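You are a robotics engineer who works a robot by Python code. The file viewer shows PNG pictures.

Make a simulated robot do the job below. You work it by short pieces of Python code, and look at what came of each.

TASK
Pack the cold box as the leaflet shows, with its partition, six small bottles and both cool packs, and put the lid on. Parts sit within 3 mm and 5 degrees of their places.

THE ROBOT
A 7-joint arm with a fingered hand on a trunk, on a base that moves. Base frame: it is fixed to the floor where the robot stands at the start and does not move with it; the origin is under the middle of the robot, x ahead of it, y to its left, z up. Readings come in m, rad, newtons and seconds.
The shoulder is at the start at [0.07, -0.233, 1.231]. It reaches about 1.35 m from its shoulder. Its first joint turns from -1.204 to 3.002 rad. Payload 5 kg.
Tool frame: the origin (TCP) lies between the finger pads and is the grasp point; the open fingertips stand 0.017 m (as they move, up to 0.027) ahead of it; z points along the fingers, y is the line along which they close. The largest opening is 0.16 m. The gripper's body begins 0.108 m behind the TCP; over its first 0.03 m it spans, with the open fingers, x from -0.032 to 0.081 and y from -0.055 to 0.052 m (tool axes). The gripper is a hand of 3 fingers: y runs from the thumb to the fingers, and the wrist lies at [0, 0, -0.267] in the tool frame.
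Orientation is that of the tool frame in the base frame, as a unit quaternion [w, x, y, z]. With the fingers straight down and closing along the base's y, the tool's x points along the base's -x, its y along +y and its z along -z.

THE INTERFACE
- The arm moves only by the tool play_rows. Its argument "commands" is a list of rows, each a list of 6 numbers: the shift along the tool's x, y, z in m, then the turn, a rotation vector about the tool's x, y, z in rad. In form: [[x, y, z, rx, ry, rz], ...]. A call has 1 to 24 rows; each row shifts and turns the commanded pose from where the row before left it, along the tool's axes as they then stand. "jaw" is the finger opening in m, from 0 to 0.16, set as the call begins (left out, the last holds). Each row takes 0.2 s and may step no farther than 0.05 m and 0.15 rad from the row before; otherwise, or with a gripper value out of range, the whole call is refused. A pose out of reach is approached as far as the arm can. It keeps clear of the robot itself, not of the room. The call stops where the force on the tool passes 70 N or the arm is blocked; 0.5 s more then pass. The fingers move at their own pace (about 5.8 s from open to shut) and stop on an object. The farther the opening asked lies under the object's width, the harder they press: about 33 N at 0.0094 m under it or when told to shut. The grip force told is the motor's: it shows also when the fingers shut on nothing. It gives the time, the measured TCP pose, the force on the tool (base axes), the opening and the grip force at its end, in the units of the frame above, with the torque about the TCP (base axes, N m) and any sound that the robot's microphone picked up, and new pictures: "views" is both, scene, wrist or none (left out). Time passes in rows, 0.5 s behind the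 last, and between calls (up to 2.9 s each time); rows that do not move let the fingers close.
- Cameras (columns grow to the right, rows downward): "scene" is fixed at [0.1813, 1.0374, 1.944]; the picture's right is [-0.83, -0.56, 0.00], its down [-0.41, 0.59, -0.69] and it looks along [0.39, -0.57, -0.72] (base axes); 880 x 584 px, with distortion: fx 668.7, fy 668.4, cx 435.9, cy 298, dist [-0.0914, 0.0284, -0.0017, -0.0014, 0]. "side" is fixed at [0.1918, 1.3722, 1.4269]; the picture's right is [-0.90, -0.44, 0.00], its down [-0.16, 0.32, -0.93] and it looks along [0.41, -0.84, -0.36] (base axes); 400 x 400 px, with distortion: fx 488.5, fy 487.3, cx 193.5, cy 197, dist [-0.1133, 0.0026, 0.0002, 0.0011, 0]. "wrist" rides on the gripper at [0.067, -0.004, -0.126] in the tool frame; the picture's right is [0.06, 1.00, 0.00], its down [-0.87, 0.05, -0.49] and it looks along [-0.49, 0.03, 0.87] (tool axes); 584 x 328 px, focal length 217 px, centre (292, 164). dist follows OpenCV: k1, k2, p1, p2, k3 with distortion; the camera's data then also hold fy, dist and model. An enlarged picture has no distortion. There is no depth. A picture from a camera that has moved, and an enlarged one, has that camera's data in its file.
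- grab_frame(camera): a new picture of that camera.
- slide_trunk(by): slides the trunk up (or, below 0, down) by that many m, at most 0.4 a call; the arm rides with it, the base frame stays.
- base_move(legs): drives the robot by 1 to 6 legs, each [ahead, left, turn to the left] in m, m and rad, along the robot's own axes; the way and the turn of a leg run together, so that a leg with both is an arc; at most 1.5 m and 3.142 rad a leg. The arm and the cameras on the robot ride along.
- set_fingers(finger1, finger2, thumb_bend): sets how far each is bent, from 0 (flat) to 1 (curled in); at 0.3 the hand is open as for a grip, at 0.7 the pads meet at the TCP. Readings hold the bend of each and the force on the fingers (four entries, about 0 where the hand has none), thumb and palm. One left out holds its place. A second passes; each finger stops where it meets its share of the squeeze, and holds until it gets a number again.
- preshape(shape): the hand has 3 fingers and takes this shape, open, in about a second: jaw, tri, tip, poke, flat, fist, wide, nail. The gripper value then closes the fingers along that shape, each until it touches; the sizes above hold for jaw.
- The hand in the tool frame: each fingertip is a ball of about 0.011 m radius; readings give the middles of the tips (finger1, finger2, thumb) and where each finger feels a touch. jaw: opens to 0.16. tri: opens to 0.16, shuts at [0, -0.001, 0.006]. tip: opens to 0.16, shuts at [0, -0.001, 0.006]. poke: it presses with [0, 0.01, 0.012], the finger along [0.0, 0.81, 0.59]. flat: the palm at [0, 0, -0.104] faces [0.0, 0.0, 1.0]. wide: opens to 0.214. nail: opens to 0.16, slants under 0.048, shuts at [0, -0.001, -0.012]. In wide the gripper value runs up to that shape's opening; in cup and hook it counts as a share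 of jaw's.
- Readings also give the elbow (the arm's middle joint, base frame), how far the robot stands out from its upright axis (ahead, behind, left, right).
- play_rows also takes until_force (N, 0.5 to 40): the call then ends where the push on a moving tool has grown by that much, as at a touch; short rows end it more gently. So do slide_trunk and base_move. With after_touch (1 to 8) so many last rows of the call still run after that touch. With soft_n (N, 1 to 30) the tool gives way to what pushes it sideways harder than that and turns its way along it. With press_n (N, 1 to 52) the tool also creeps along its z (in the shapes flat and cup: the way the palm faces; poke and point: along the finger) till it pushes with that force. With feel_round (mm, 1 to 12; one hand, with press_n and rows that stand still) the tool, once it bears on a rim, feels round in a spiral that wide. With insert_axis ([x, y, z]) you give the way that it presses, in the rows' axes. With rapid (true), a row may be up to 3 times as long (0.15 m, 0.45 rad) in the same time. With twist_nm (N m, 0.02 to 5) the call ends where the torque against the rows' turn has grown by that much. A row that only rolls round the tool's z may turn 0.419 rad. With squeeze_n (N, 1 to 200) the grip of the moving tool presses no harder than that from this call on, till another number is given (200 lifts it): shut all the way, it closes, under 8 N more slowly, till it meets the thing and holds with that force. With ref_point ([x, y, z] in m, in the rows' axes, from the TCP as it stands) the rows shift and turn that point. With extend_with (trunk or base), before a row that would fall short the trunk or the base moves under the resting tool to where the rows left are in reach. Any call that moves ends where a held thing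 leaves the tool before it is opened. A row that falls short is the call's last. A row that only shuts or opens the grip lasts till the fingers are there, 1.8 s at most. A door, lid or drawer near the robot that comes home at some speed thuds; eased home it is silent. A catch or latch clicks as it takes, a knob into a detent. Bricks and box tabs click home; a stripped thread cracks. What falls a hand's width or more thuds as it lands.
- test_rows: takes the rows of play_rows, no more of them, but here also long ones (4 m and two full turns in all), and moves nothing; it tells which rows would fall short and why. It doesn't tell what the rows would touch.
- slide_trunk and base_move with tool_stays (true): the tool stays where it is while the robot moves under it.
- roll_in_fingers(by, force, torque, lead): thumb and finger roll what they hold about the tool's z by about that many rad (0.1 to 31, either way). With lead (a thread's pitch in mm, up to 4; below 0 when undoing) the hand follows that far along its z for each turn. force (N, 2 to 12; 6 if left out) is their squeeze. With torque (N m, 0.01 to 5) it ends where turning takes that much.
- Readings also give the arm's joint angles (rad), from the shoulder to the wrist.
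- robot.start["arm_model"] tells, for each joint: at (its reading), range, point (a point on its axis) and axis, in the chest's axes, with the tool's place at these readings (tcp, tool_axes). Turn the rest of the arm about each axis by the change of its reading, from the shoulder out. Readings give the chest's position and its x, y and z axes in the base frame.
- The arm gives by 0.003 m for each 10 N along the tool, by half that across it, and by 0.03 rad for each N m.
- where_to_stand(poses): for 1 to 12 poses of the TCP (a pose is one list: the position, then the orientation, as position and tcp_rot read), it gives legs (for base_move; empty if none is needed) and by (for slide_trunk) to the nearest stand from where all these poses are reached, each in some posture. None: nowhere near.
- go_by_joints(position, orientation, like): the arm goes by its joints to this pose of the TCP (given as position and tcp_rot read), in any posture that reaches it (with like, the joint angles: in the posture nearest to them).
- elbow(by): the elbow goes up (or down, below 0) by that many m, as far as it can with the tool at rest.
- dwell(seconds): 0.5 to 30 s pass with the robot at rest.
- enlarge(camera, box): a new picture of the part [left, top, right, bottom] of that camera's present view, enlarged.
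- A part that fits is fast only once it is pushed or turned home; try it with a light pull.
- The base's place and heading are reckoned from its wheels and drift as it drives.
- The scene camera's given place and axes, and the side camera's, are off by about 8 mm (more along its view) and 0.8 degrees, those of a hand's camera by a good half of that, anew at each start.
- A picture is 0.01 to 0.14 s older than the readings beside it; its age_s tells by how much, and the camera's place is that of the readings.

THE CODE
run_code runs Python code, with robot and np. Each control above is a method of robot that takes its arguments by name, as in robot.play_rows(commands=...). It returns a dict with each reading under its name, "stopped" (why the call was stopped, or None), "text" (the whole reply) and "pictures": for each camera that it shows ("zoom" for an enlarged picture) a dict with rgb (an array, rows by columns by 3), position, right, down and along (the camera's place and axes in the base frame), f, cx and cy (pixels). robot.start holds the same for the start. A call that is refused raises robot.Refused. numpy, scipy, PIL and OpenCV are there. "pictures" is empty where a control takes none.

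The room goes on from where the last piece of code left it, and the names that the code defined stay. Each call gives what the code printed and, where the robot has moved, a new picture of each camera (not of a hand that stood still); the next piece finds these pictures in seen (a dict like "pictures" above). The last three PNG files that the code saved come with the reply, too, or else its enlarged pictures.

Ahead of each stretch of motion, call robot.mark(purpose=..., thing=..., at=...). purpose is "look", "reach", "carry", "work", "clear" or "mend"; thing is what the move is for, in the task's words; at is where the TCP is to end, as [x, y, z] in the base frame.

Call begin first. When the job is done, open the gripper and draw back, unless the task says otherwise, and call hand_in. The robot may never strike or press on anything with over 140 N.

Request:
begin()

```text
The code runs in /workdir/runs/start0.
clock: 0.0
position: [0.6649, -0.3729, 1.2015]
tcp_rot: [0.0, 0.0, 1.0, 0.0]
contact_force: [-0.5, -0.8, -0.9]
torque: [0.0, -0.01, -0.01]
gripper_width: 0.1601
grasp_force: 0.2
shape: jaw
bend: [0.3, 0.3, 0.3]
finger forces: [0.1, 0.1, 0.0, 0.0, 0.1, 0.1]
fingertips: [[0.0148, 0.0894, 0.0067], [-0.015, 0.0895, 0.0071], [0.0001, -0.0926, 0.0052]]
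joint angles: [-0.342, 2.525, 0.449, 1.948, -1.077, 0.757, 0.97]
elbow: [0.2572, -0.5449, 1.6597]
trunk travel left (down, up): [-0.621, 0.319]
robot x, y, heading: [0.0026, -0.0011, 0.001]
stands out: [0.731, 0.28, 0.28, 0.651]
chest position: [0.0048, -0.0054, 1.2297]
chest axes: [[1.0, 0.0, -0.0033], [0.0, 1.0, 0.0043], [0.0033, -0.0043, 1.0]]
at 0 s; pictures: scene, wrist, side
```

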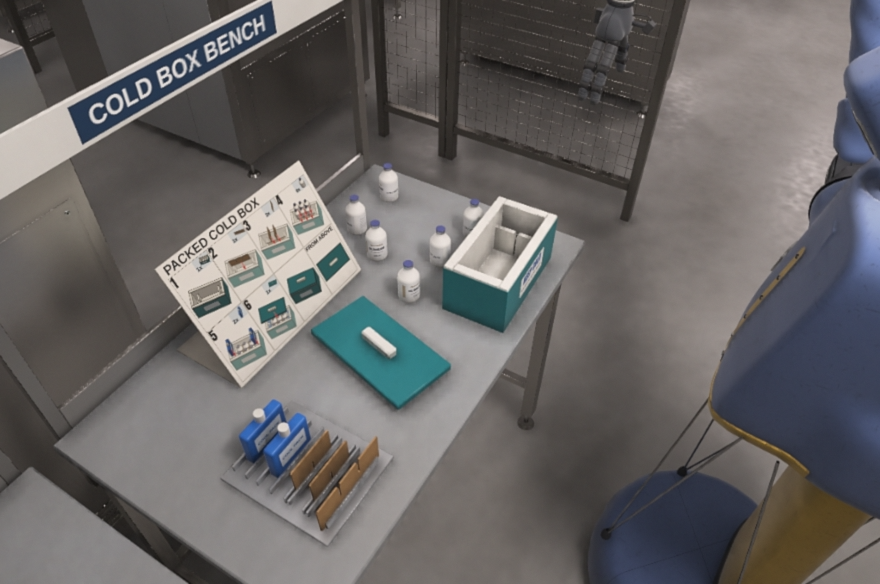

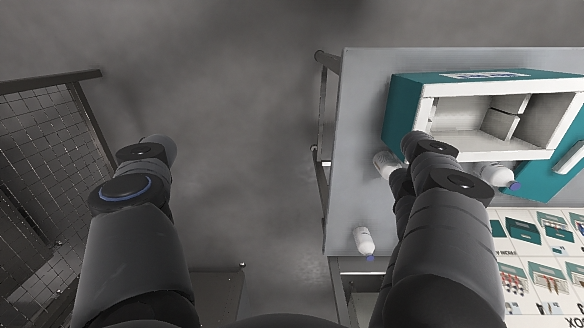

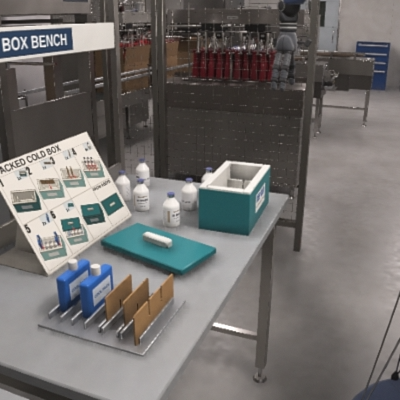

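```python
from PIL import Image
import cv2
print(robot.start.keys())
print(robot.start['arm_model'])
for k,v in robot.start['pictures'].items():
    print(k,{a:b for a,b in v.items() if a!='rgb'})
def zoom(cam,box,name):
    r=robot.enlarge(camera=cam,box=box)
    p=r['pictures']['zoom']
    Image.fromarray(p['rgb']).save(name)
    return p
z=zoom('scene',[150,150,370,390],'a.png')
print({a:b for a,b in z.items() if a!='rgb'},z['rgb'].shape)
z=zoom('scene',[160,220,270,330],'b.png')
z=zoom('scene',[230,160,340,270],'c.png')
```

```text
dict_keys(['stopped', 'text', 'clock', 'position', 'tcp_rot', 'contact_force', 'torque', 'gripper_width', 'grasp_force', 'shape', 'bend', 'finger forces', 'fingertips', 'joint angles', 'elbow', 'trunk travel left (down, up)', 'robot x, y, heading', 'stands out', 'chest position', 'chest axes', 'pictures', 'arm_model'])
{'at': [-0.34278, 2.52479, 0.44838, 1.94726, -1.07704, 0.75747, 0.97058], 'range': [[-1.15192, 2.96706], [-0.40143, 2.56563], [-2.56563, 2.56563], [0.03491, 2.51327], [-1.46608, 1.46608], [-2.00713, 2.00713], [-3.00197, 3.00197]], 'point': [[0.066, -0.14, 0.0014], [0.066, -0.2279, 0.0017], [0.1118, -0.3248, 0.1317], [0.2537, -0.5376, 0.4327], [0.6019, -0.3238, 0.3128], [0.6558, -0.3609, 0.2449], [0.6561, -0.3613, 0.1899]], 'axis': [[0.0, -1.0, 0.0043], [-0.9429, 0.0014, 0.333], [0.2716, -0.5751, 0.7717], [-0.2352, 0.7378, 0.6327], [0.5956, -0.4049, 0.6937], [0.5649, 0.8252, -0.0033], [0.0057, -0.0079, -1.0]], 'slides': [False, False, False, False, False, False, False], 'tcp': [0.6573, -0.363, -0.0218], 'tool_axes': [[-1.0, 0.0, -0.0057], [0.0001, 1.0, -0.0079], [0.0057, -0.0079, -1.0]]}
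scene {'position': array([0.1813, 1.0374, 1.944 ]), 'right': array([-0.8252, -0.5648,  0.    ]), 'down': array([-0.4071,  0.5948, -0.6932]), 'along': array([ 0.3915, -0.572 , -0.7208]), 'f': 668.7, 'cx': 435.9, 'cy': 298.0, 'fy': 668.4, 'dist': array([-0.0914,  0.0284, -0.0017, -0.0014,  0.    ]), 'model': 'radial', 'age_s': 0.052}
wrist {'position': array([ 0.5994, -0.3792,  1.3264]), 'right': array([-6.190e-02,  9.981e-01,  7.000e-04]), 'down': array([0.8699, 0.0535, 0.4903]), 'along': array([ 0.4893,  0.0309, -0.8715]), 'f': 216.6, 'cx': 292.0, 'cy': 164.0, 'age_s': 0.042}
side {'position': array([0.1918, 1.3722, 1.4269]), 'right': array([-0.8978, -0.4404,  0.    ]), 'down': array([-0.158 ,  0.3221, -0.9334]), 'along': array([ 0.4111, -0.838 , -0.3587]), 'f': 488.5, 'cx': 193.5, 'cy': 197.0, 'fy': 487.3, 'dist': array([-0.1133,  0.0026,  0.0002,  0.0011,  0.    ]), 'model': 'radial', 'age_s': 0.031}
{'position': array([0.1813, 1.0374, 1.944 ]), 'right': array([-0.8252, -0.5648,  0.    ]), 'down': array([-0.4071,  0.5948, -0.6932]), 'along': array([ 0.3915, -0.572 , -0.7208]), 'f': 1587.8, 'cx': 863.6, 'cy': 357.2, 'age_s': 0.052} (580, 880, 3)
at 0 s; pictures: a.png, b.png, c.png
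```

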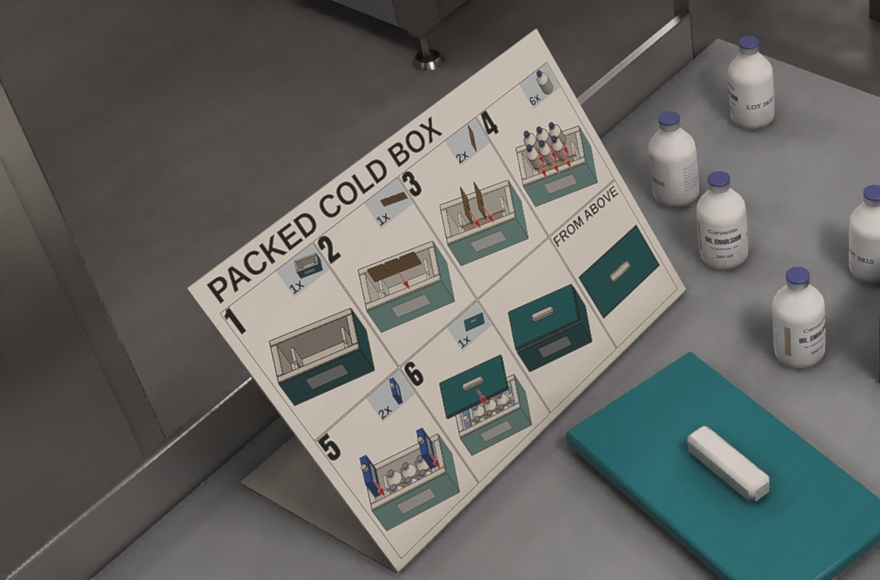

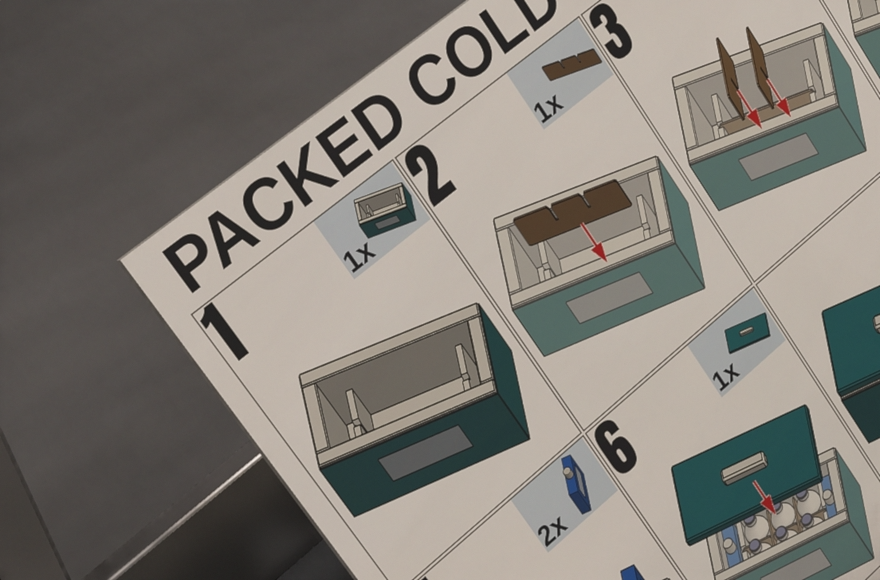

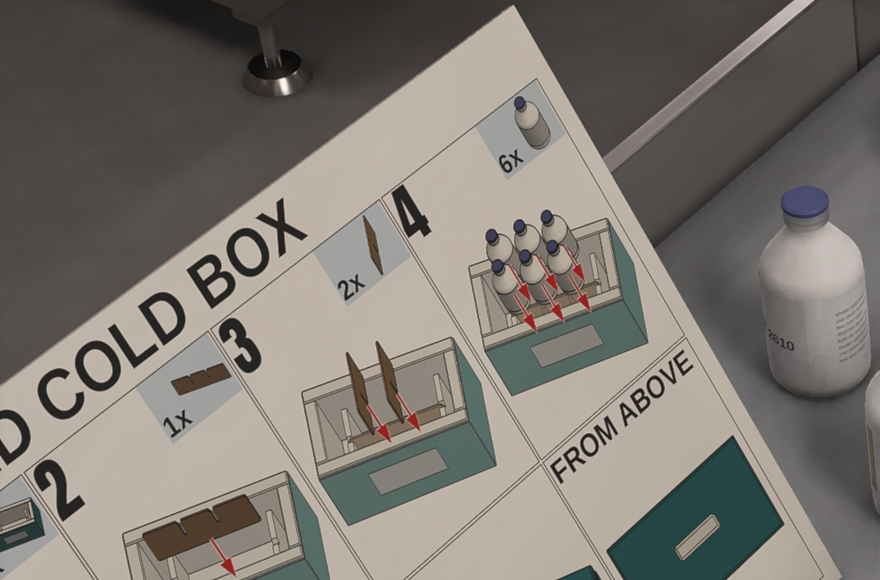

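```python
z=zoom('scene',[205,285,305,385],'a.png')
zb=zoom('scene',[430,185,570,335],'b.png')
zr=zoom('scene',[220,390,400,545],'c.png')
```

```text
at 0 s; pictures: a.png, b.png, c.png
```

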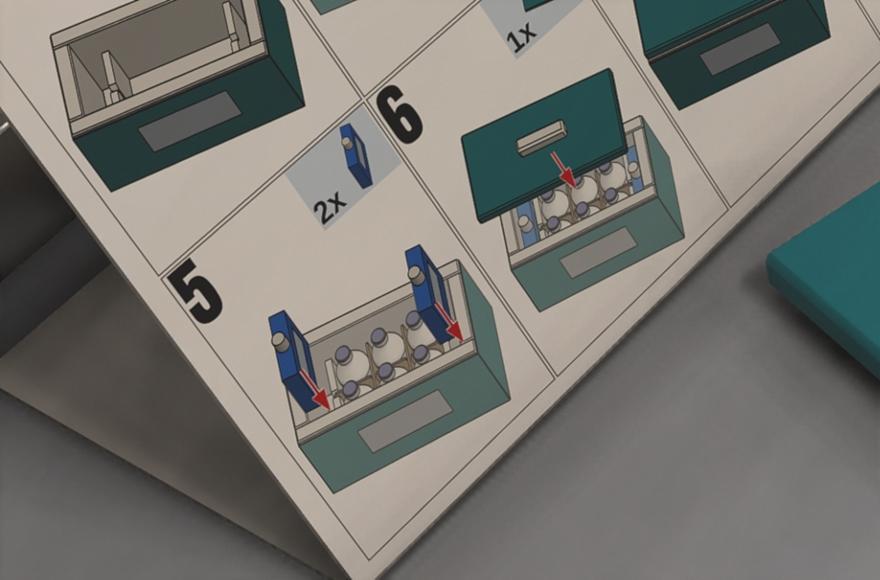

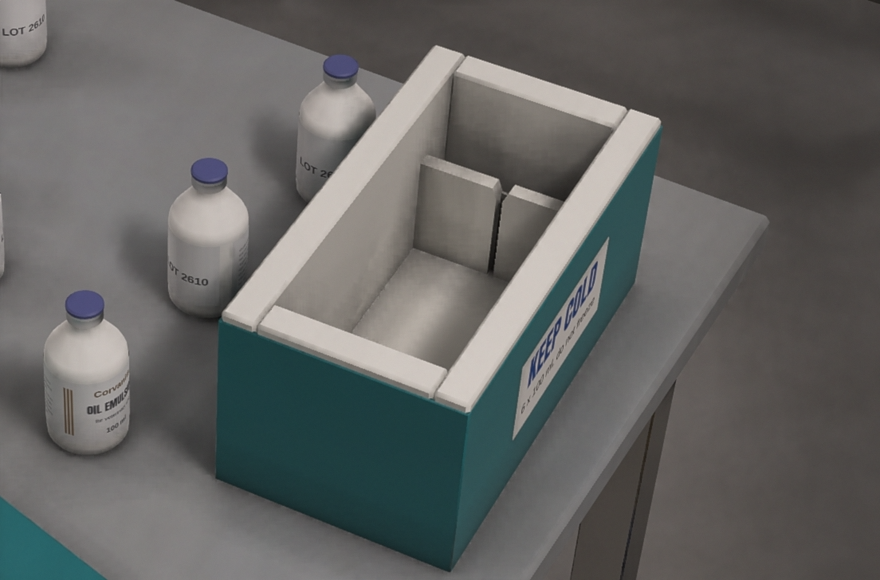

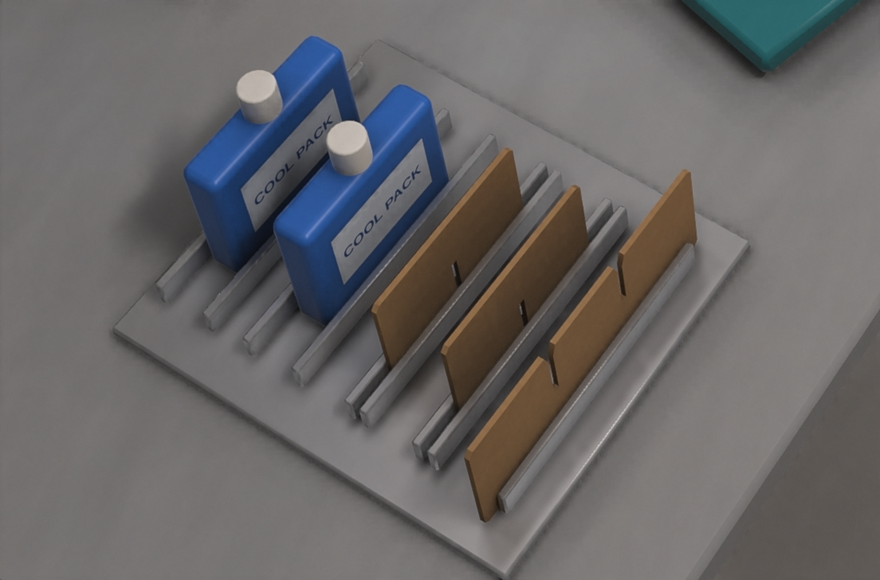

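```python
sb=zoom('side',[185,150,285,240],'a.png')
sr=zoom('side',[35,245,195,360],'b.png')
wb=zoom('wrist',[370,55,584,195],'c.png')
```

```text
at 0 s; pictures: a.png, b.png, c.png
```

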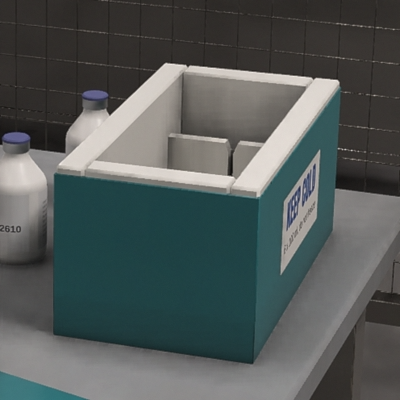

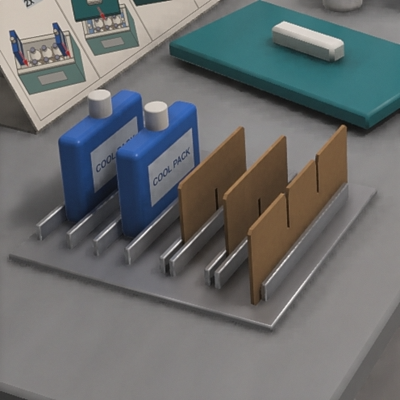

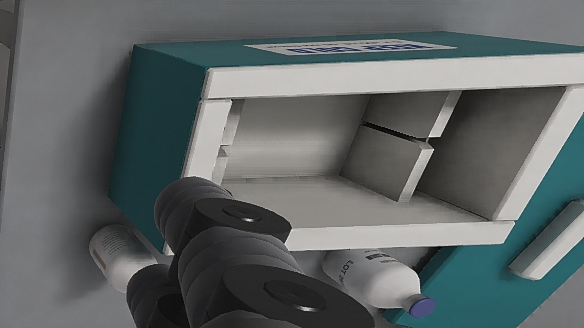

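```python
from scipy.spatial.transform import Rotation as Rot
from scipy.optimize import least_squares
np.set_printoptions(precision=4,suppress=True,linewidth=150)
def camR(p): return np.array([p['right'],p['down'],p['along']],float)
def ray(p,u,v):
    if 'dist' in p:
        K=np.array([[p['f'],0,p['cx']],[0,p.get('fy',p['f']),p['cy']],[0,0,1]])
        x,y=cv2.undistortPoints(np.array([[[u,v]]],float),K,np.array(p['dist']))[0,0]
    else:
        x,y=(u-p['cx'])/p['f'],(v-p['cy'])/p['f']
    d=camR(p).T@np.array([x,y,1.]); return np.array(p['position'],float),d/np.linalg.norm(d)
def proj(p,X):
    X=np.atleast_2d(np.array(X,float)); c=(X-p['position'])@camR(p).T
    if 'dist' in p:
        K=np.array([[p['f'],0,p['cx']],[0,p.get('fy',p['f']),p['cy']],[0,0,1]])
        return cv2.projectPoints(c,np.zeros(3),np.zeros(3),K,np.array(p['dist']))[0][:,0]
    return np.c_[p['cx']+p['f']*c[:,0]/c[:,2],p['cy']+p['f']*c[:,1]/c[:,2]]
def tri(*obs):
    A=np.zeros((3,3));b=np.zeros(3);rs=[]
    for p,u,v in obs:
        o,d=ray(p,u,v);M=np.eye(3)-np.outer(d,d);A+=M;b+=M@o;rs.append((o,M))
    X=np.linalg.solve(A,b); return X,[round(float(np.linalg.norm(M@(X-o))),4) for o,M in rs]
def onz(p,u,v,z):
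    o,d=ray(p,u,v); return o+d*(z-o[2])/d[2]
print('box near-left top',tri((zb,220,321),(sb,54,173)))
print('box near-right top',tri((zb,469,416),(sb,260,198)))
print('box far-right top',tri((zb,661,128),(sb,341,90),(wb,207,68)))
print('box near-left bot',tri((zb,216,477),(sb,53,334)))
print('box near-right bot',tri((zb,451,571),(sb,253,364)))
print('box far-right bot',tri((zb,636,283),(sb,332,232),(wb,134,45)))
print('long strip near top',tri((zr,467,453),(sr,249,229)))
print('long strip far top',tri((zr,688,170),(sr,344,125)))
print('long strip near bot',tri((zr,484,520),(sr,254,304)))
print('plate corner',tri((zr,504,577),(sr,273,327)),tri((zr,748,241),(sr,377,190)),tri((zr,114,329),(sr,9,256)))
print('pack cap',tri((zr,347,135),(sr,155,106)),tri((zr,257,84),(sr,99,95)))
print('cross1',tri((zr,446,350),(sr,226,195)),tri((zr,576,187),(sr,284,136)))
print('cross2',tri((zr,376,309),(sr,181,184)),tri((zr,509,150),(sr,241,127)))
zl=zoom('scene',[305,290,460,412],'a.png')
sl=zoom('side',[95,200,225,290],'b.png')
zo=zoom('scene',[335,155,495,310],'c.png')
```

```text
box near-left top (array([0.7706, 0.1524, 0.935 ]), [0.0027, 0.0027])
box near-right top (array([0.6145, 0.1396, 0.937 ]), [0.0026, 0.0026])
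box far-right top (array([ 0.6465, -0.1487,  0.9311]), [0.0047, 0.0027, 0.002])
box near-left bot (array([0.7711, 0.1531, 0.8047]), [0.0022, 0.0022])
box near-right bot (array([0.6149, 0.1389, 0.8063]), [0.0022, 0.0022])
box far-right bot (array([ 0.6467, -0.15  ,  0.8009]), [0.0053, 0.0036, 0.0017])
long strip near top (array([0.6345, 0.7293, 0.8902]), [0.0011, 0.0011])
long strip far top (array([0.6468, 0.5507, 0.8852]), [0.0004, 0.0004])
long strip near bot (array([0.6339, 0.7299, 0.821 ]), [0.0019, 0.0019])
plate corner (array([0.6076, 0.7453, 0.8196]), [0.0024, 0.0024]) (array([0.6238, 0.5342, 0.8143]), [0.001, 0.001]) (array([0.863 , 0.7574, 0.8107]), [0.0019, 0.0019])
pack cap (array([0.7829, 0.6456, 0.919 ]), [0.0007, 0.0007]) (array([0.8425, 0.6483, 0.9168]), [0.0009, 0.0009])
cross1 (array([0.6784, 0.6951, 0.8879]), [0.001, 0.001]) (array([0.6869, 0.5899, 0.8844]), [0.0004, 0.0004])
cross2 (array([0.7207, 0.698 , 0.8879]), [0.0011, 0.0011]) (array([0.73  , 0.5923, 0.8836]), [0.0001, 0.0001])
at 0 s; pictures: a.png, b.png, c.png
```

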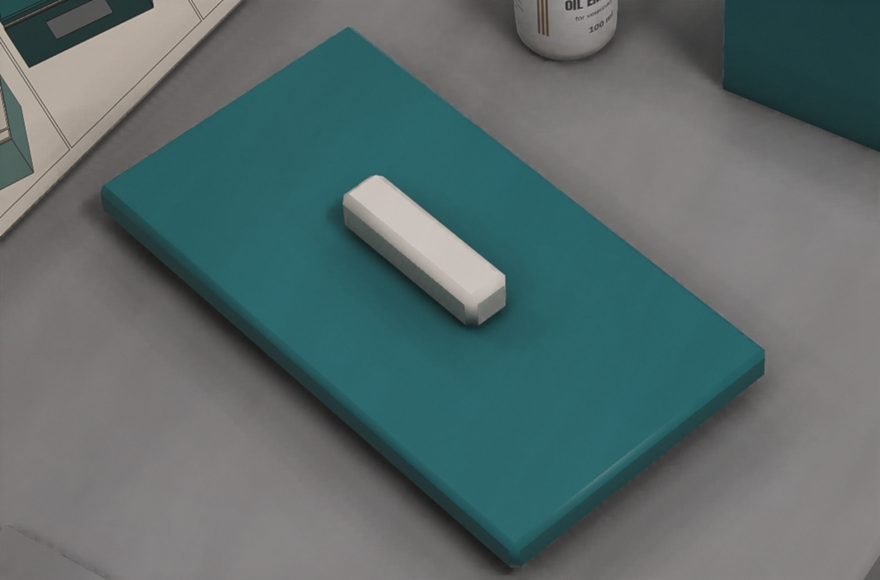

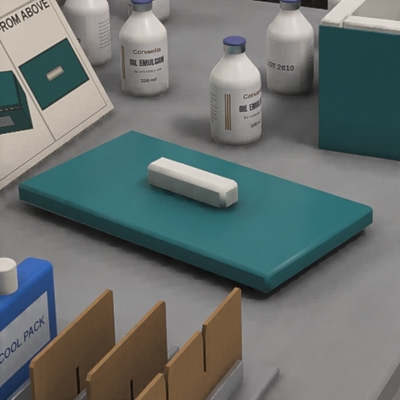

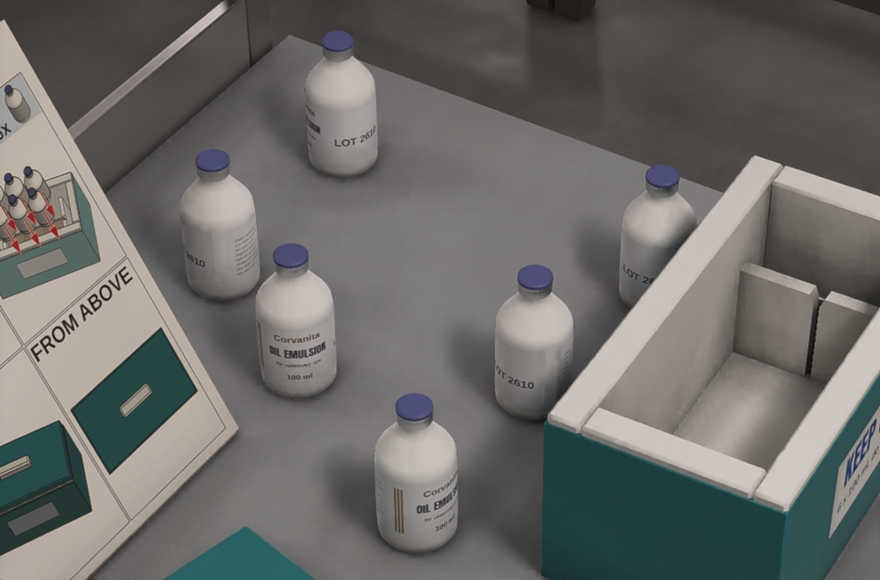

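```python
def Rq(q): return Rot.from_quat([q[1],q[2],q[3],q[0]]).as_matrix()
def qR(R):
    q=Rot.from_matrix(R).as_quat(); return [float(q[3]),float(q[0]),float(q[1]),float(q[2])]
st=robot.start
P0=np.array(st['position']);R0=Rq(st['tcp_rot'])
tips=P0+np.array(st['fingertips'])@R0.T
def draw(p,pts,name,r=None,col=(255,0,0),lines=None,sc=1,gain=1):
    im=np.clip(p['rgb'].astype(float)*gain,0,255).astype(np.uint8)
    if sc!=1: im=cv2.resize(im,None,fx=sc,fy=sc,interpolation=cv2.INTER_CUBIC)
    im=np.ascontiguousarray(im)
    f=lambda q:(int(round(((q[0]+.5)*sc-.5)*16)),int(round(((q[1]+.5)*sc-.5)*16)))
    if pts is not None and len(pts):
        for X,q in zip(np.atleast_2d(pts),proj(p,pts)):
            rr=2 if r is None else r*p['f']/np.dot(X-p['position'],p['along'])*sc
            cv2.circle(im,f(q),int(rr*16),col,1,cv2.LINE_AA,4)
    for a,b in (lines or []):
        if min(np.dot(np.array(a)-p['position'],p['along']),np.dot(np.array(b)-p['position'],p['along']))<0.01: continue
        q=proj(p,[a,b]); cv2.line(im,f(q[0]),f(q[1]),col,1,cv2.LINE_AA,4)
    Image.fromarray(im).save(name)
zh=zoom('scene',[560,0,670,110],'a.png')
sh=zoom('side',[250,0,340,90],'b.png')
draw(zh,tips,'a.png',0.011,gain=1.8);draw(sh,tips,'b.png',0.011,sc=2,gain=1.8)
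w0=robot.grab_frame(camera='wrist')['pictures']['wrist']
draw(w0,tips,'c.png',0.011,sc=2,gain=1.5)
print({a:b for a,b in w0.items() if a!='rgb'})
```

```text
{'position': array([ 0.5994, -0.3792,  1.3264]), 'right': array([-0.0619,  0.9981,  0.0007]), 'down': array([0.8699, 0.0535, 0.4903]), 'along': array([ 0.4893,  0.0309, -0.8715]), 'f': 216.6, 'cx': 292.0, 'cy': 164.0, 'age_s': 0.042}
at 0 s; pictures: a.png, b.png, c.png
```

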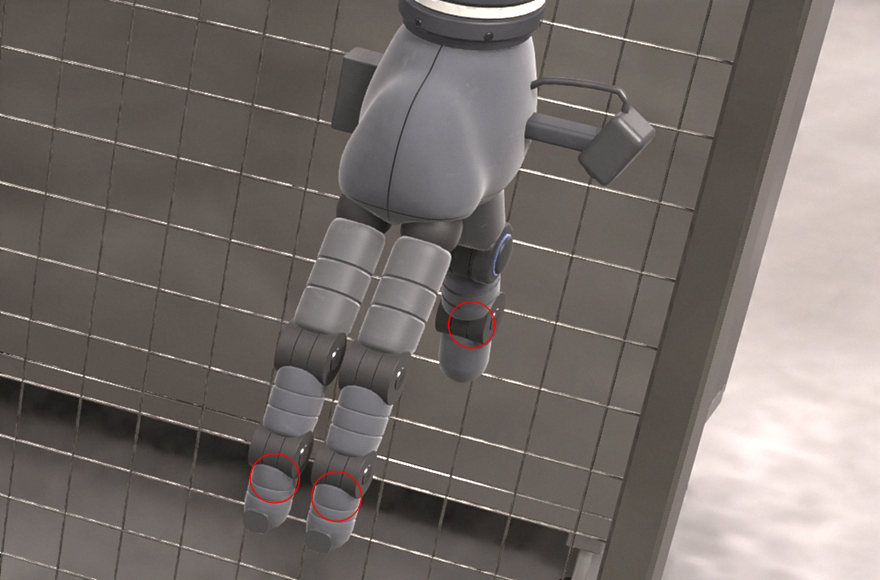

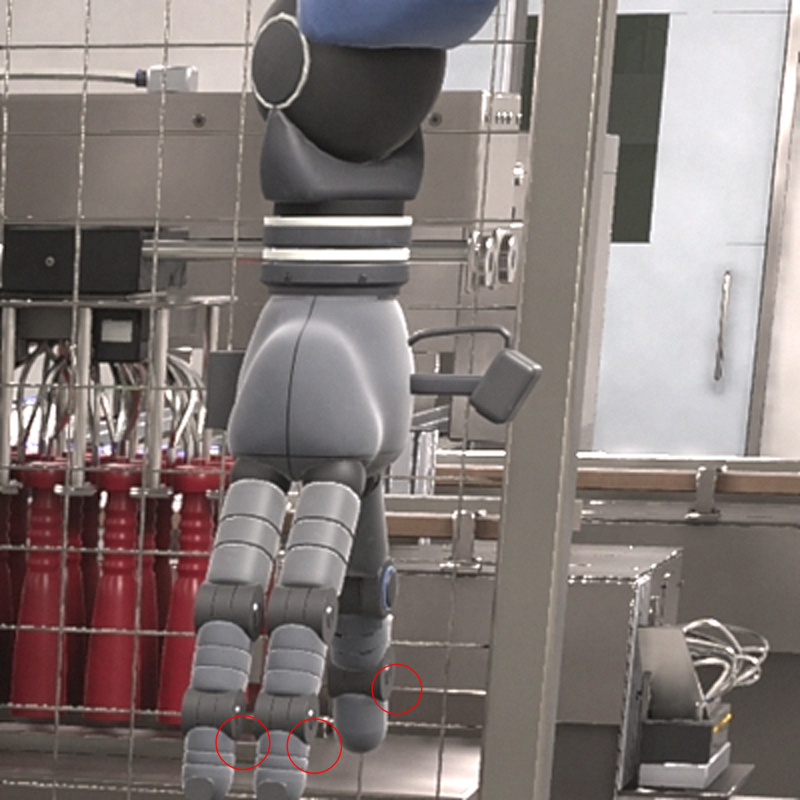

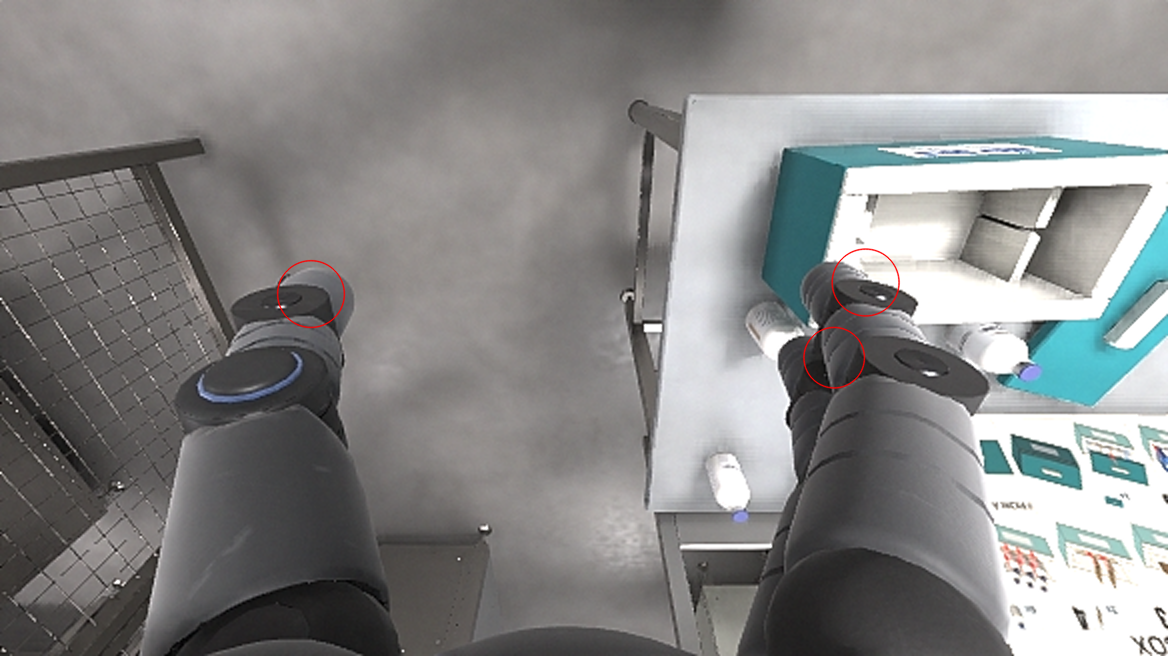

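```python
so=zoom('side',[108,140,218,240],'a.png')
Image.fromarray(cv2.resize(so['rgb'],None,fx=2,fy=2,interpolation=cv2.INTER_CUBIC)).save('a.png')
w1=zoom('wrist',[320,140,540,280],'b.png')
Image.fromarray(cv2.resize(w1['rgb'],None,fx=2,fy=2,interpolation=cv2.INTER_CUBIC)).save('b.png')
Image.fromarray(cv2.resize(wb['rgb'],None,fx=2,fy=2,interpolation=cv2.INTER_CUBIC)).save('c.png')
print(w1['f'],wb['f'],so['f'],zo['f'],zb['f'],zr['f'])
```

```text
507.4 507.4 1767.4 2492.4 2570.9 2415.9
at 0 s; pictures: a.png, b.png, c.png
```

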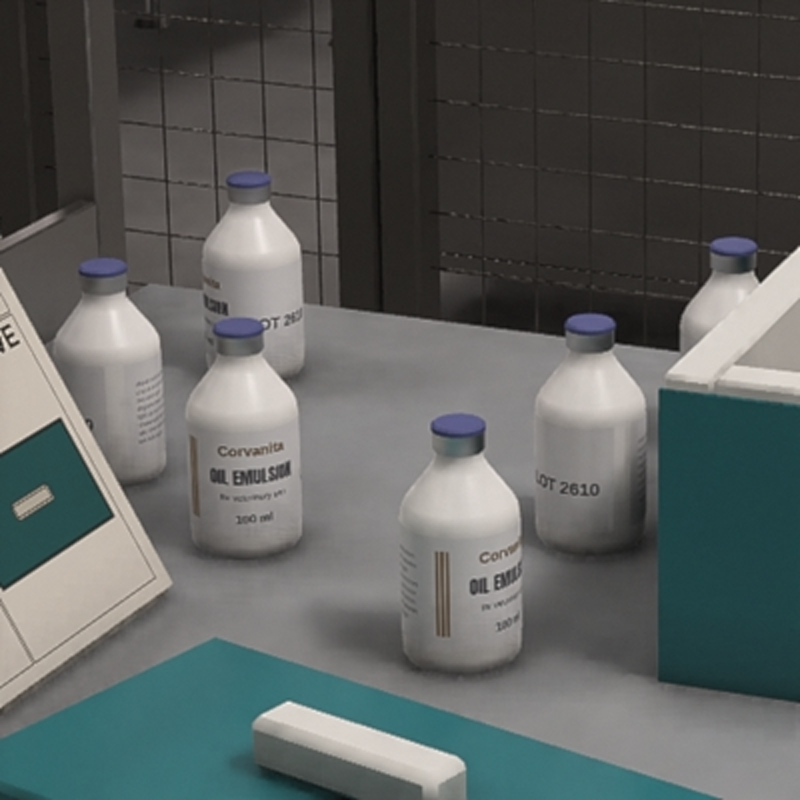

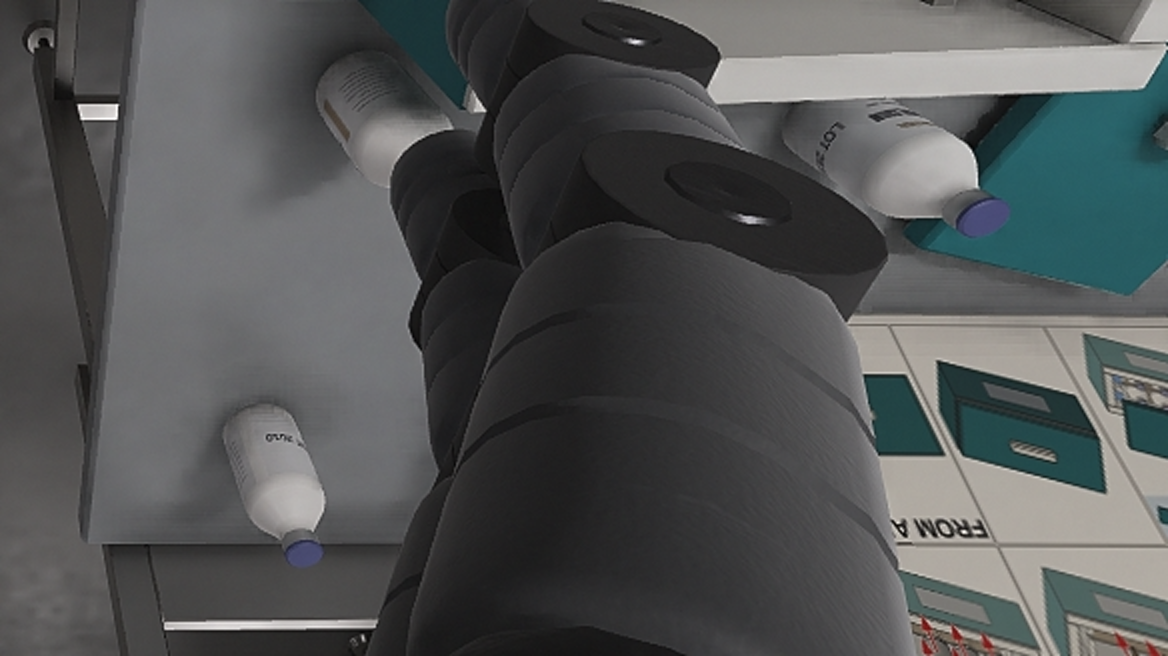

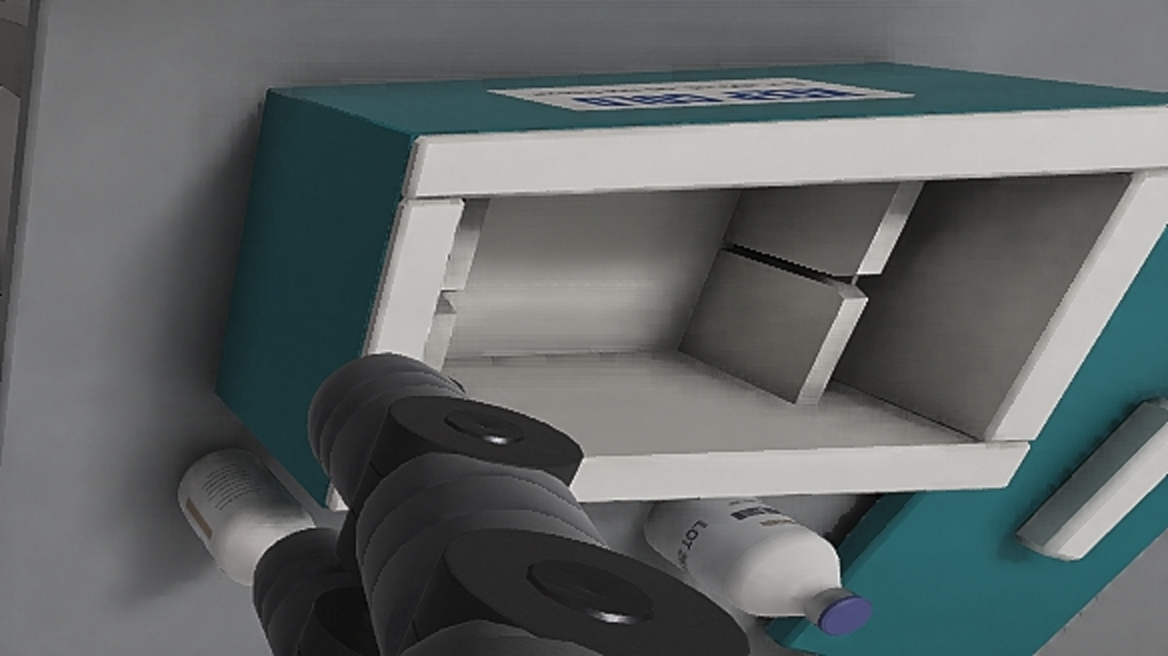

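```python
for p in (zb,zr,zl,zo,zh): p['cam']='scene'
for p in (sb,sr,sl,so,sh): p['cam']='side'
for p in (wb,w1,w0): p['cam']='wrist'
def zoom(cam,box,name=None,sc=1,gain=1):
    p=robot.enlarge(camera=cam,box=[int(round(b)) for b in box])['pictures']['zoom']; p['cam']=cam
    if name: draw(p,None,name,sc=sc,gain=gain)
    return p
def corr(p,P):
    c=P['c_'+p['cam']]; R=camR(p)
    U,_,Vt=np.linalg.svd(R);R=U@Vt
    q=dict(p); q['position']=p['position']+R.T@c[:3]
    R2=Rot.from_rotvec(c[3:]).as_matrix()@R
    q['right'],q['down'],q['along']=R2
    return q
def Rz(a): return np.array([[np.cos(a),-np.sin(a),0],[np.sin(a),np.cos(a),0],[0,0,1]])
def solve(P,free,resfun,loss='linear'):
    P={k:np.atleast_1d(np.array(v,float)).copy() for k,v in P.items()}
    sizes=[len(P[k]) for k in free]
    def unpack(x):
        Q=dict(P);i=0
        for k,n in zip(free,sizes): Q[k]=x[i:i+n];i+=n
        return Q
    r=least_squares(lambda x:resfun(unpack(x)),np.concatenate([P[k] for k in free]),x_scale=0.01,loss=loss)
    try: sd=unpack(np.sqrt(np.diag(np.linalg.inv(r.jac.T@r.jac))))
    except Exception: sd=None
    return unpack(r.x),sd,r
h=lambda u,v:((u+.5)/2-.5,(v+.5)/2-.5)
def boxpt(sx,sy,sz):
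    return lambda P: np.r_[P['box'][:2],P['zt']]+Rz(P['box'][2])@np.array([sx*P['bs'][0]/2,sy*P['bs'][1]/2,sz*P['bs'][2]])
bot=lambda i:(lambda P:np.r_[P['b%d'%i],P['zt']+P['bh']])
fix=lambda X:(lambda P:np.array(X))
atz=lambda k,hk:(lambda P:np.r_[P[k],P['zt']+P[hk]])
P=dict(c_scene=np.zeros(6),c_side=np.zeros(6),c_wrist=np.zeros(6),box=[0.708,0,0.1],bs=[0.157,0.29,0.13],zt=[0.81],bh=[0.1],hs=[0.075],hp=[0.005],hc=[0.1],hl=[0.03])
obs=[(zb,boxpt(1,1,1),220,321),(sb,boxpt(1,1,1),54,173),(zb,boxpt(-1,1,1),469,416),(sb,boxpt(-1,1,1),260,198),
(zb,boxpt(-1,-1,1),661,128),(sb,boxpt(-1,-1,1),341,90),(wb,boxpt(-1,-1,1),*h(411,137)),
(zb,boxpt(1,1,0),216,477),(sb,boxpt(1,1,0),53,334),(zb,boxpt(-1,1,0),451,571),(sb,boxpt(-1,1,0),253,364),(wb,boxpt(-1,1,0),*h(885,62)),
(zb,boxpt(-1,-1,0),636,283),(sb,boxpt(-1,-1,0),332,232),(wb,boxpt(-1,-1,0),*h(268,89)),(wb,boxpt(1,-1,0),*h(216,391)),(wb,boxpt(1,-1,1),*h(323,508))]
bz=[(414,406),(535,276),(662,176),(291,254),(212,159),(338,40)]
bsd=[(459,424),(591,322),(733,245),(239,326),(103,266),(249,178)]
for i in range(6):
    obs+=[(zo,bot(i),*bz[i]),(so,bot(i),*h(*bsd[i]))]; P['b%d'%i]=onz(zo,*bz[i],0.9)[:2]
obs+=[(w1,bot(1),*h(984,217)),(w1,bot(5),*h(305,554))]
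def addp(k,hk,*o):
    P[k]=tri(*o)[0][:2]
    for p,u,v in o: obs.append((p,atz(k,hk),u,v))
addp('Ln','hs',(zr,468,451),(sr,250,228));addp('Lf','hs',(zr,688,171),(sr,344,125))
addp('C1n','hs',(zr,446,350),(sr,226,195));addp('C1f','hs',(zr,576,187),(sr,284,136))
addp('C2n','hs',(zr,376,309),(sr,181,184));addp('C2f','hs',(zr,509,150),(sr,241,127))
addp('p1','hp',(zr,504,575),(sr,273,326));addp('p2','hp',(zr,748,241),(sr,377,189));addp('p3','hp',(zr,114,329),(sr,9,256))
addp('k1','hc',(zr,347,135),(sr,155,106));addp('k2','hc',(zr,257,84),(sr,99,95))
addp('l1','hl',(zl,351,27),(sl,133,131));addp('l2','hl',(zl,764,350),(sl,371,208));addp('l3','hl',(zl,514,543),(sl,268,276));addp('l4','hl',(zl,103,188),(sl,20,184))
obs+=[(zh,fix(tips[0]),331,526),(zh,fix(tips[1]),268,508),(zh,fix(tips[2]),464,358),(sh,fix(tips[0]),*h(280,779)),(sh,fix(tips[1]),*h(208,776)),(sh,fix(tips[2]),*h(360,727))]
def prior(P):
    return np.r_[P['c_scene']/[.008,.008,.014,.012,.012,.012],P['c_side']/[.008,.008,.014,.012,.012,.012],P['c_wrist']/[.004,.004,.007,.007,.007,.007]]
def res(P):
    C={}
    r=[]
    for p,f,u,v in obs:
        if id(p) not in C: C[id(p)]=corr(p,P)
        r.append((proj(C[id(p)],f(P))[0]-[u,v])/(1.5 if p is not zh else 3))
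    return np.r_[np.concatenate(r),prior(P)]
P,sd,r=solve(P,list(P),res)
for k in P: print(k,P[k],sd[k])
print(np.round(r.fun*1.5,1))
```

```text
c_scene [-0.009   0.0448  0.0396 -0.0447 -0.0069 -0.0059] [0.0047 0.0052 0.0085 0.0032 0.003  0.003 ]
c_side [ 0.0035  0.0263  0.0432 -0.0357 -0.0013 -0.0385] [0.0049 0.0041 0.0095 0.0023 0.0028 0.0026]
c_wrist [-0.003   0.0024  0.0054  0.0164  0.0048  0.0111] [0.0031 0.0023 0.0025 0.0038 0.0045 0.004 ]
box [ 0.7166 -0.015   0.0986] [0.0018 0.0029 0.0035]
bs [0.1527 0.2852 0.1255] [0.0011 0.0017 0.0011]
zt [0.8177] [0.0027]
bh [0.1391] [0.0013]
hs [0.0861] [0.0023]
hp [0.017] [0.0026]
hc [0.1242] [0.0026]
hl [0.0395] [0.0018]
b0 [0.8371 0.1836] [0.0026 0.0037]
b1 [0.8343 0.0671] [0.0022 0.0033]
b2 [ 0.8375 -0.0874] [0.0021 0.0034]
b3 [0.9835 0.1081] [0.0031 0.0037]
b4 [1.0874 0.0557] [0.0036 0.0039]
b5 [ 1.1114 -0.1182] [0.0034 0.0035]
Ln [0.6399 0.7113] [0.0038 0.0057]
Lf [0.6494 0.5416] [0.0034 0.0052]
C1n [0.6814 0.6793] [0.0038 0.0056]
C1f [0.6883 0.5787] [0.0035 0.0053]
C2n [0.7224 0.6811] [0.0039 0.0056]
C2f [0.7293 0.5803] [0.0037 0.0053]
p1 [0.6179 0.7248] [0.0038 0.0058]
p2 [0.631  0.5225] [0.0034 0.0052]
p3 [0.8597 0.7351] [0.0046 0.0061]
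k1 [0.7766 0.6344] [0.004  0.0055]
k2 [0.833  0.6366] [0.0042 0.0056]
l1 [0.9268 0.2329] [0.0035 0.0044]
l2 [0.6547 0.2939] [0.0026 0.0043]
l3 [0.6823 0.4361] [0.003  0.0046]
l4 [0.9538 0.3777] [0.0039 0.0047]
[ -0.4  -4.5  -4.5  12.4   1.4 -11.6  -4.3   3.5  -1.7  -3.9  -4.4   3.1   1.   -2.4   1.8  -0.2   2.1  11.    2.9  -5.7   2.5   2.4  11.4   0.7
  -1.3  -1.1   2.4   3.5   2.8  -3.2  -0.5  -1.1  -3.8  -1.2  -1.9   3.8   1.6 -12.2  -5.5  30.1   3.1  -1.9  -1.9   2.9   2.1 -10.4  -1.4   2.
   1.5  -6.9  -0.9   0.9   1.   -3.3   5.6 -13.1   4.1  -7.3 -25.7  -3.9  19.3  15.2   0.4   0.2  -0.8  -0.3  -0.5   0.3   0.7  -1.4   0.2   0.
  -0.4   0.1   0.    0.3  -0.1  -1.    0.5  -0.6  -0.6   1.9  -0.4  -0.2   0.8   0.4   0.5   0.7  -0.9  -1.6  -0.1   0.6  -0.1  -1.7  -0.6  -1.4
   1.4   3.5   0.2   0.2  -0.3  -0.6   0.2  -0.1  -0.4   0.4  -0.1  -1.1   0.5   4.2  -1.2   0.9   2.   -4.2  -0.1   1.3  -0.2  -4.3   0.2  -1.7
   0.3   6.1   2.6  -0.3   2.7   0.3   1.2   2.8  -2.1  -0.3  -2.5   1.2  -1.9  -0.4  -1.7   8.4   4.2  -5.6  -0.9  -0.7   0.7   4.9   4.6  -4.5
  -0.2  -4.8  -1.1   0.9   1.2   3.5   1.    2.4]
at 0 s; pictures: none, as the robot has not moved
```

```python
obs[29]=(w1,bot(0),*h(984,217))
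P,sd,r=solve(P,list(P),res)
for k in P: print(k,P[k],sd[k])
print(np.round(r.fun*1.5,1))
```

```text
c_scene [ 0.001   0.0003  0.0017 -0.0067 -0.0037  0.0088] [0.0048 0.0051 0.0085 0.0032 0.003  0.003 ]
c_side [-0.0019  0.0039 -0.0005 -0.0102 -0.0082 -0.002 ] [0.005  0.0042 0.0096 0.0023 0.0028 0.0027]
c_wrist [-0.0004 -0.0035 -0.0097  0.001  -0.0001 -0.0011] [0.003  0.0024 0.0027 0.0038 0.0043 0.0039]
box [ 0.7025 -0.004   0.102 ] [0.0018 0.0029 0.0035]
bs [0.1553 0.2859 0.1291] [0.0011 0.0017 0.0011]
zt [0.8162] [0.0028]
bh [0.1044] [0.0012]
hs [0.0741] [0.0024]
hp [0.0026] [0.0027]
hc [0.1076] [0.0027]
hl [0.0224] [0.0018]
b0 [0.8524 0.1572] [0.0025 0.0035]
b1 [0.8615 0.0146] [0.0024 0.0034]
b2 [ 0.8509 -0.12  ] [0.0022 0.0034]
b3 [1.0021 0.0871] [0.0032 0.0037]
b4 [1.1071 0.0388] [0.0037 0.0038]
b5 [ 1.1226 -0.1197] [0.0035 0.0035]
Ln [0.6333 0.7176] [0.0038 0.0057]
Lf [0.6432 0.5419] [0.0034 0.0051]
C1n [0.6761 0.6855] [0.0038 0.0056]
C1f [0.6832 0.5814] [0.0035 0.0053]
C2n [0.7184 0.6884] [0.0039 0.0056]
C2f [0.7253 0.5843] [0.0037 0.0053]
p1 [0.6077 0.7331] [0.0039 0.0058]
p2 [0.6216 0.5237] [0.0034 0.0051]
p3 [0.8564 0.7499] [0.0046 0.0061]
k1 [0.779  0.6376] [0.004  0.0055]
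k2 [0.837  0.6415] [0.0042 0.0056]
l1 [0.9255 0.2349] [0.0034 0.0043]
l2 [0.6484 0.2866] [0.0026 0.0042]
l3 [0.6768 0.4335] [0.003  0.0046]
l4 [0.9537 0.383 ] [0.0039 0.0047]
[-0.5 -0.2  0.5  0.9  0.5 -0.1  0.1  0.7  1.2 -0.2 -0.8 -1.3  0.4 -1.2 -0.   0.1  0.7 -0.3 -0.6  0.7 -0.2 -0.8 -0.7 -0.  -1.5  0.2 -0.1 -0.4  0.3
 -0.   0.1  0.9 -0.7 -0.2  0.3 -0.1 -0.1 -0.4  0.3 -0.1 -0.4  0.5  0.1 -0.3 -0.1  0.9  0.   0.  -0.  -0.1  0.3 -0.  -0.4  0.2  0.  -0.1 -0.1  0.5
  0.5  0.6 -0.  -0.1  0.1 -0.4 -0.   1.3 -0.7 -0.1  1.3 -0.1 -0.2 -0.1  0.3  0.3 -0.3  0.2  0.5 -0.9 -0.  -0.3  0.1  0.8 -0.9  0.1  1.5 -0.7  1.1
 -0.  -1.7  0.5  0.5  0.1 -0.9  0.  -0.1  0.5  0.1 -1.2 -0.1 -0.2  0.2  0.4 -0.1  0.1  0.1 -0.3  0.2 -0.1 -0.4  0.6 -0.3  0.   0.5 -0.4  0.6  0.6
 -1.3 -1.5  0.3 -0.2 -0.6  1.  -1.   0.3 -0.2 -0.   0.5 -0.5  0.   0.7  0.5  0.5  0.8 -1.2  0.2  0.1  0.2 -0.8 -0.5  1.1 -0.4  0.7 -0.  -1.3 -1.
 -0.3 -0.2 -1.3 -2.1  0.2 -0.  -0.2]
at 0 s; pictures: none, as the robot has not moved
```

```python
zi=zoom('scene',[478,205,548,265],'a.png',gain=1.2)
zs=zoom('scene',[285,430,385,530],'b.png',gain=1.3)
ss=zoom('side',[100,272,180,352],'c.png',sc=2,gain=1.3)
def tobox(X,P_=None):
    P_=P_ or P
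    return Rz(P_['box'][2]).T@(np.array(X)-np.r_[P_['box'][:2],P_['zt']])
C=lambda p:corr(p,P)
print('rib top at wall',tobox(tri((C(zb),421,164),(C(sb),168,136))[0]))
print('rib slot corner',tobox(tri((C(zb),493,187),(C(sb),226,143))[0]))
print('inner far corner',tobox(tri((C(zb),455,73),(C(sb),183,72))[0]))
print('inner far corner r',tobox(tri((C(zb),616,128),(C(sb),306,86),(C(wb),*h(462,199)))[0]))
print('inner near corner l',tobox(tri((C(zb),275,305),(C(sb),94,160),(C(wb),*h(986,441)))[0]))
print('inner near corner r',tobox(tri((C(zb),448,370),(C(sb),236,177),(C(wb),*h(1133,172)))[0]))
```

```text
rib top at wall [ 0.0542 -0.0812  0.0914]
rib slot corner [ 0.0055 -0.0847  0.0898]
inner far corner [ 0.0533 -0.1211  0.1365]
inner far corner r [-0.0542 -0.1218  0.1347]
inner near corner l [0.0533 0.1226 0.136 ]
inner near corner r [-0.0543  0.1207  0.1345]
at 0 s; pictures: a.png, b.png, c.png
```

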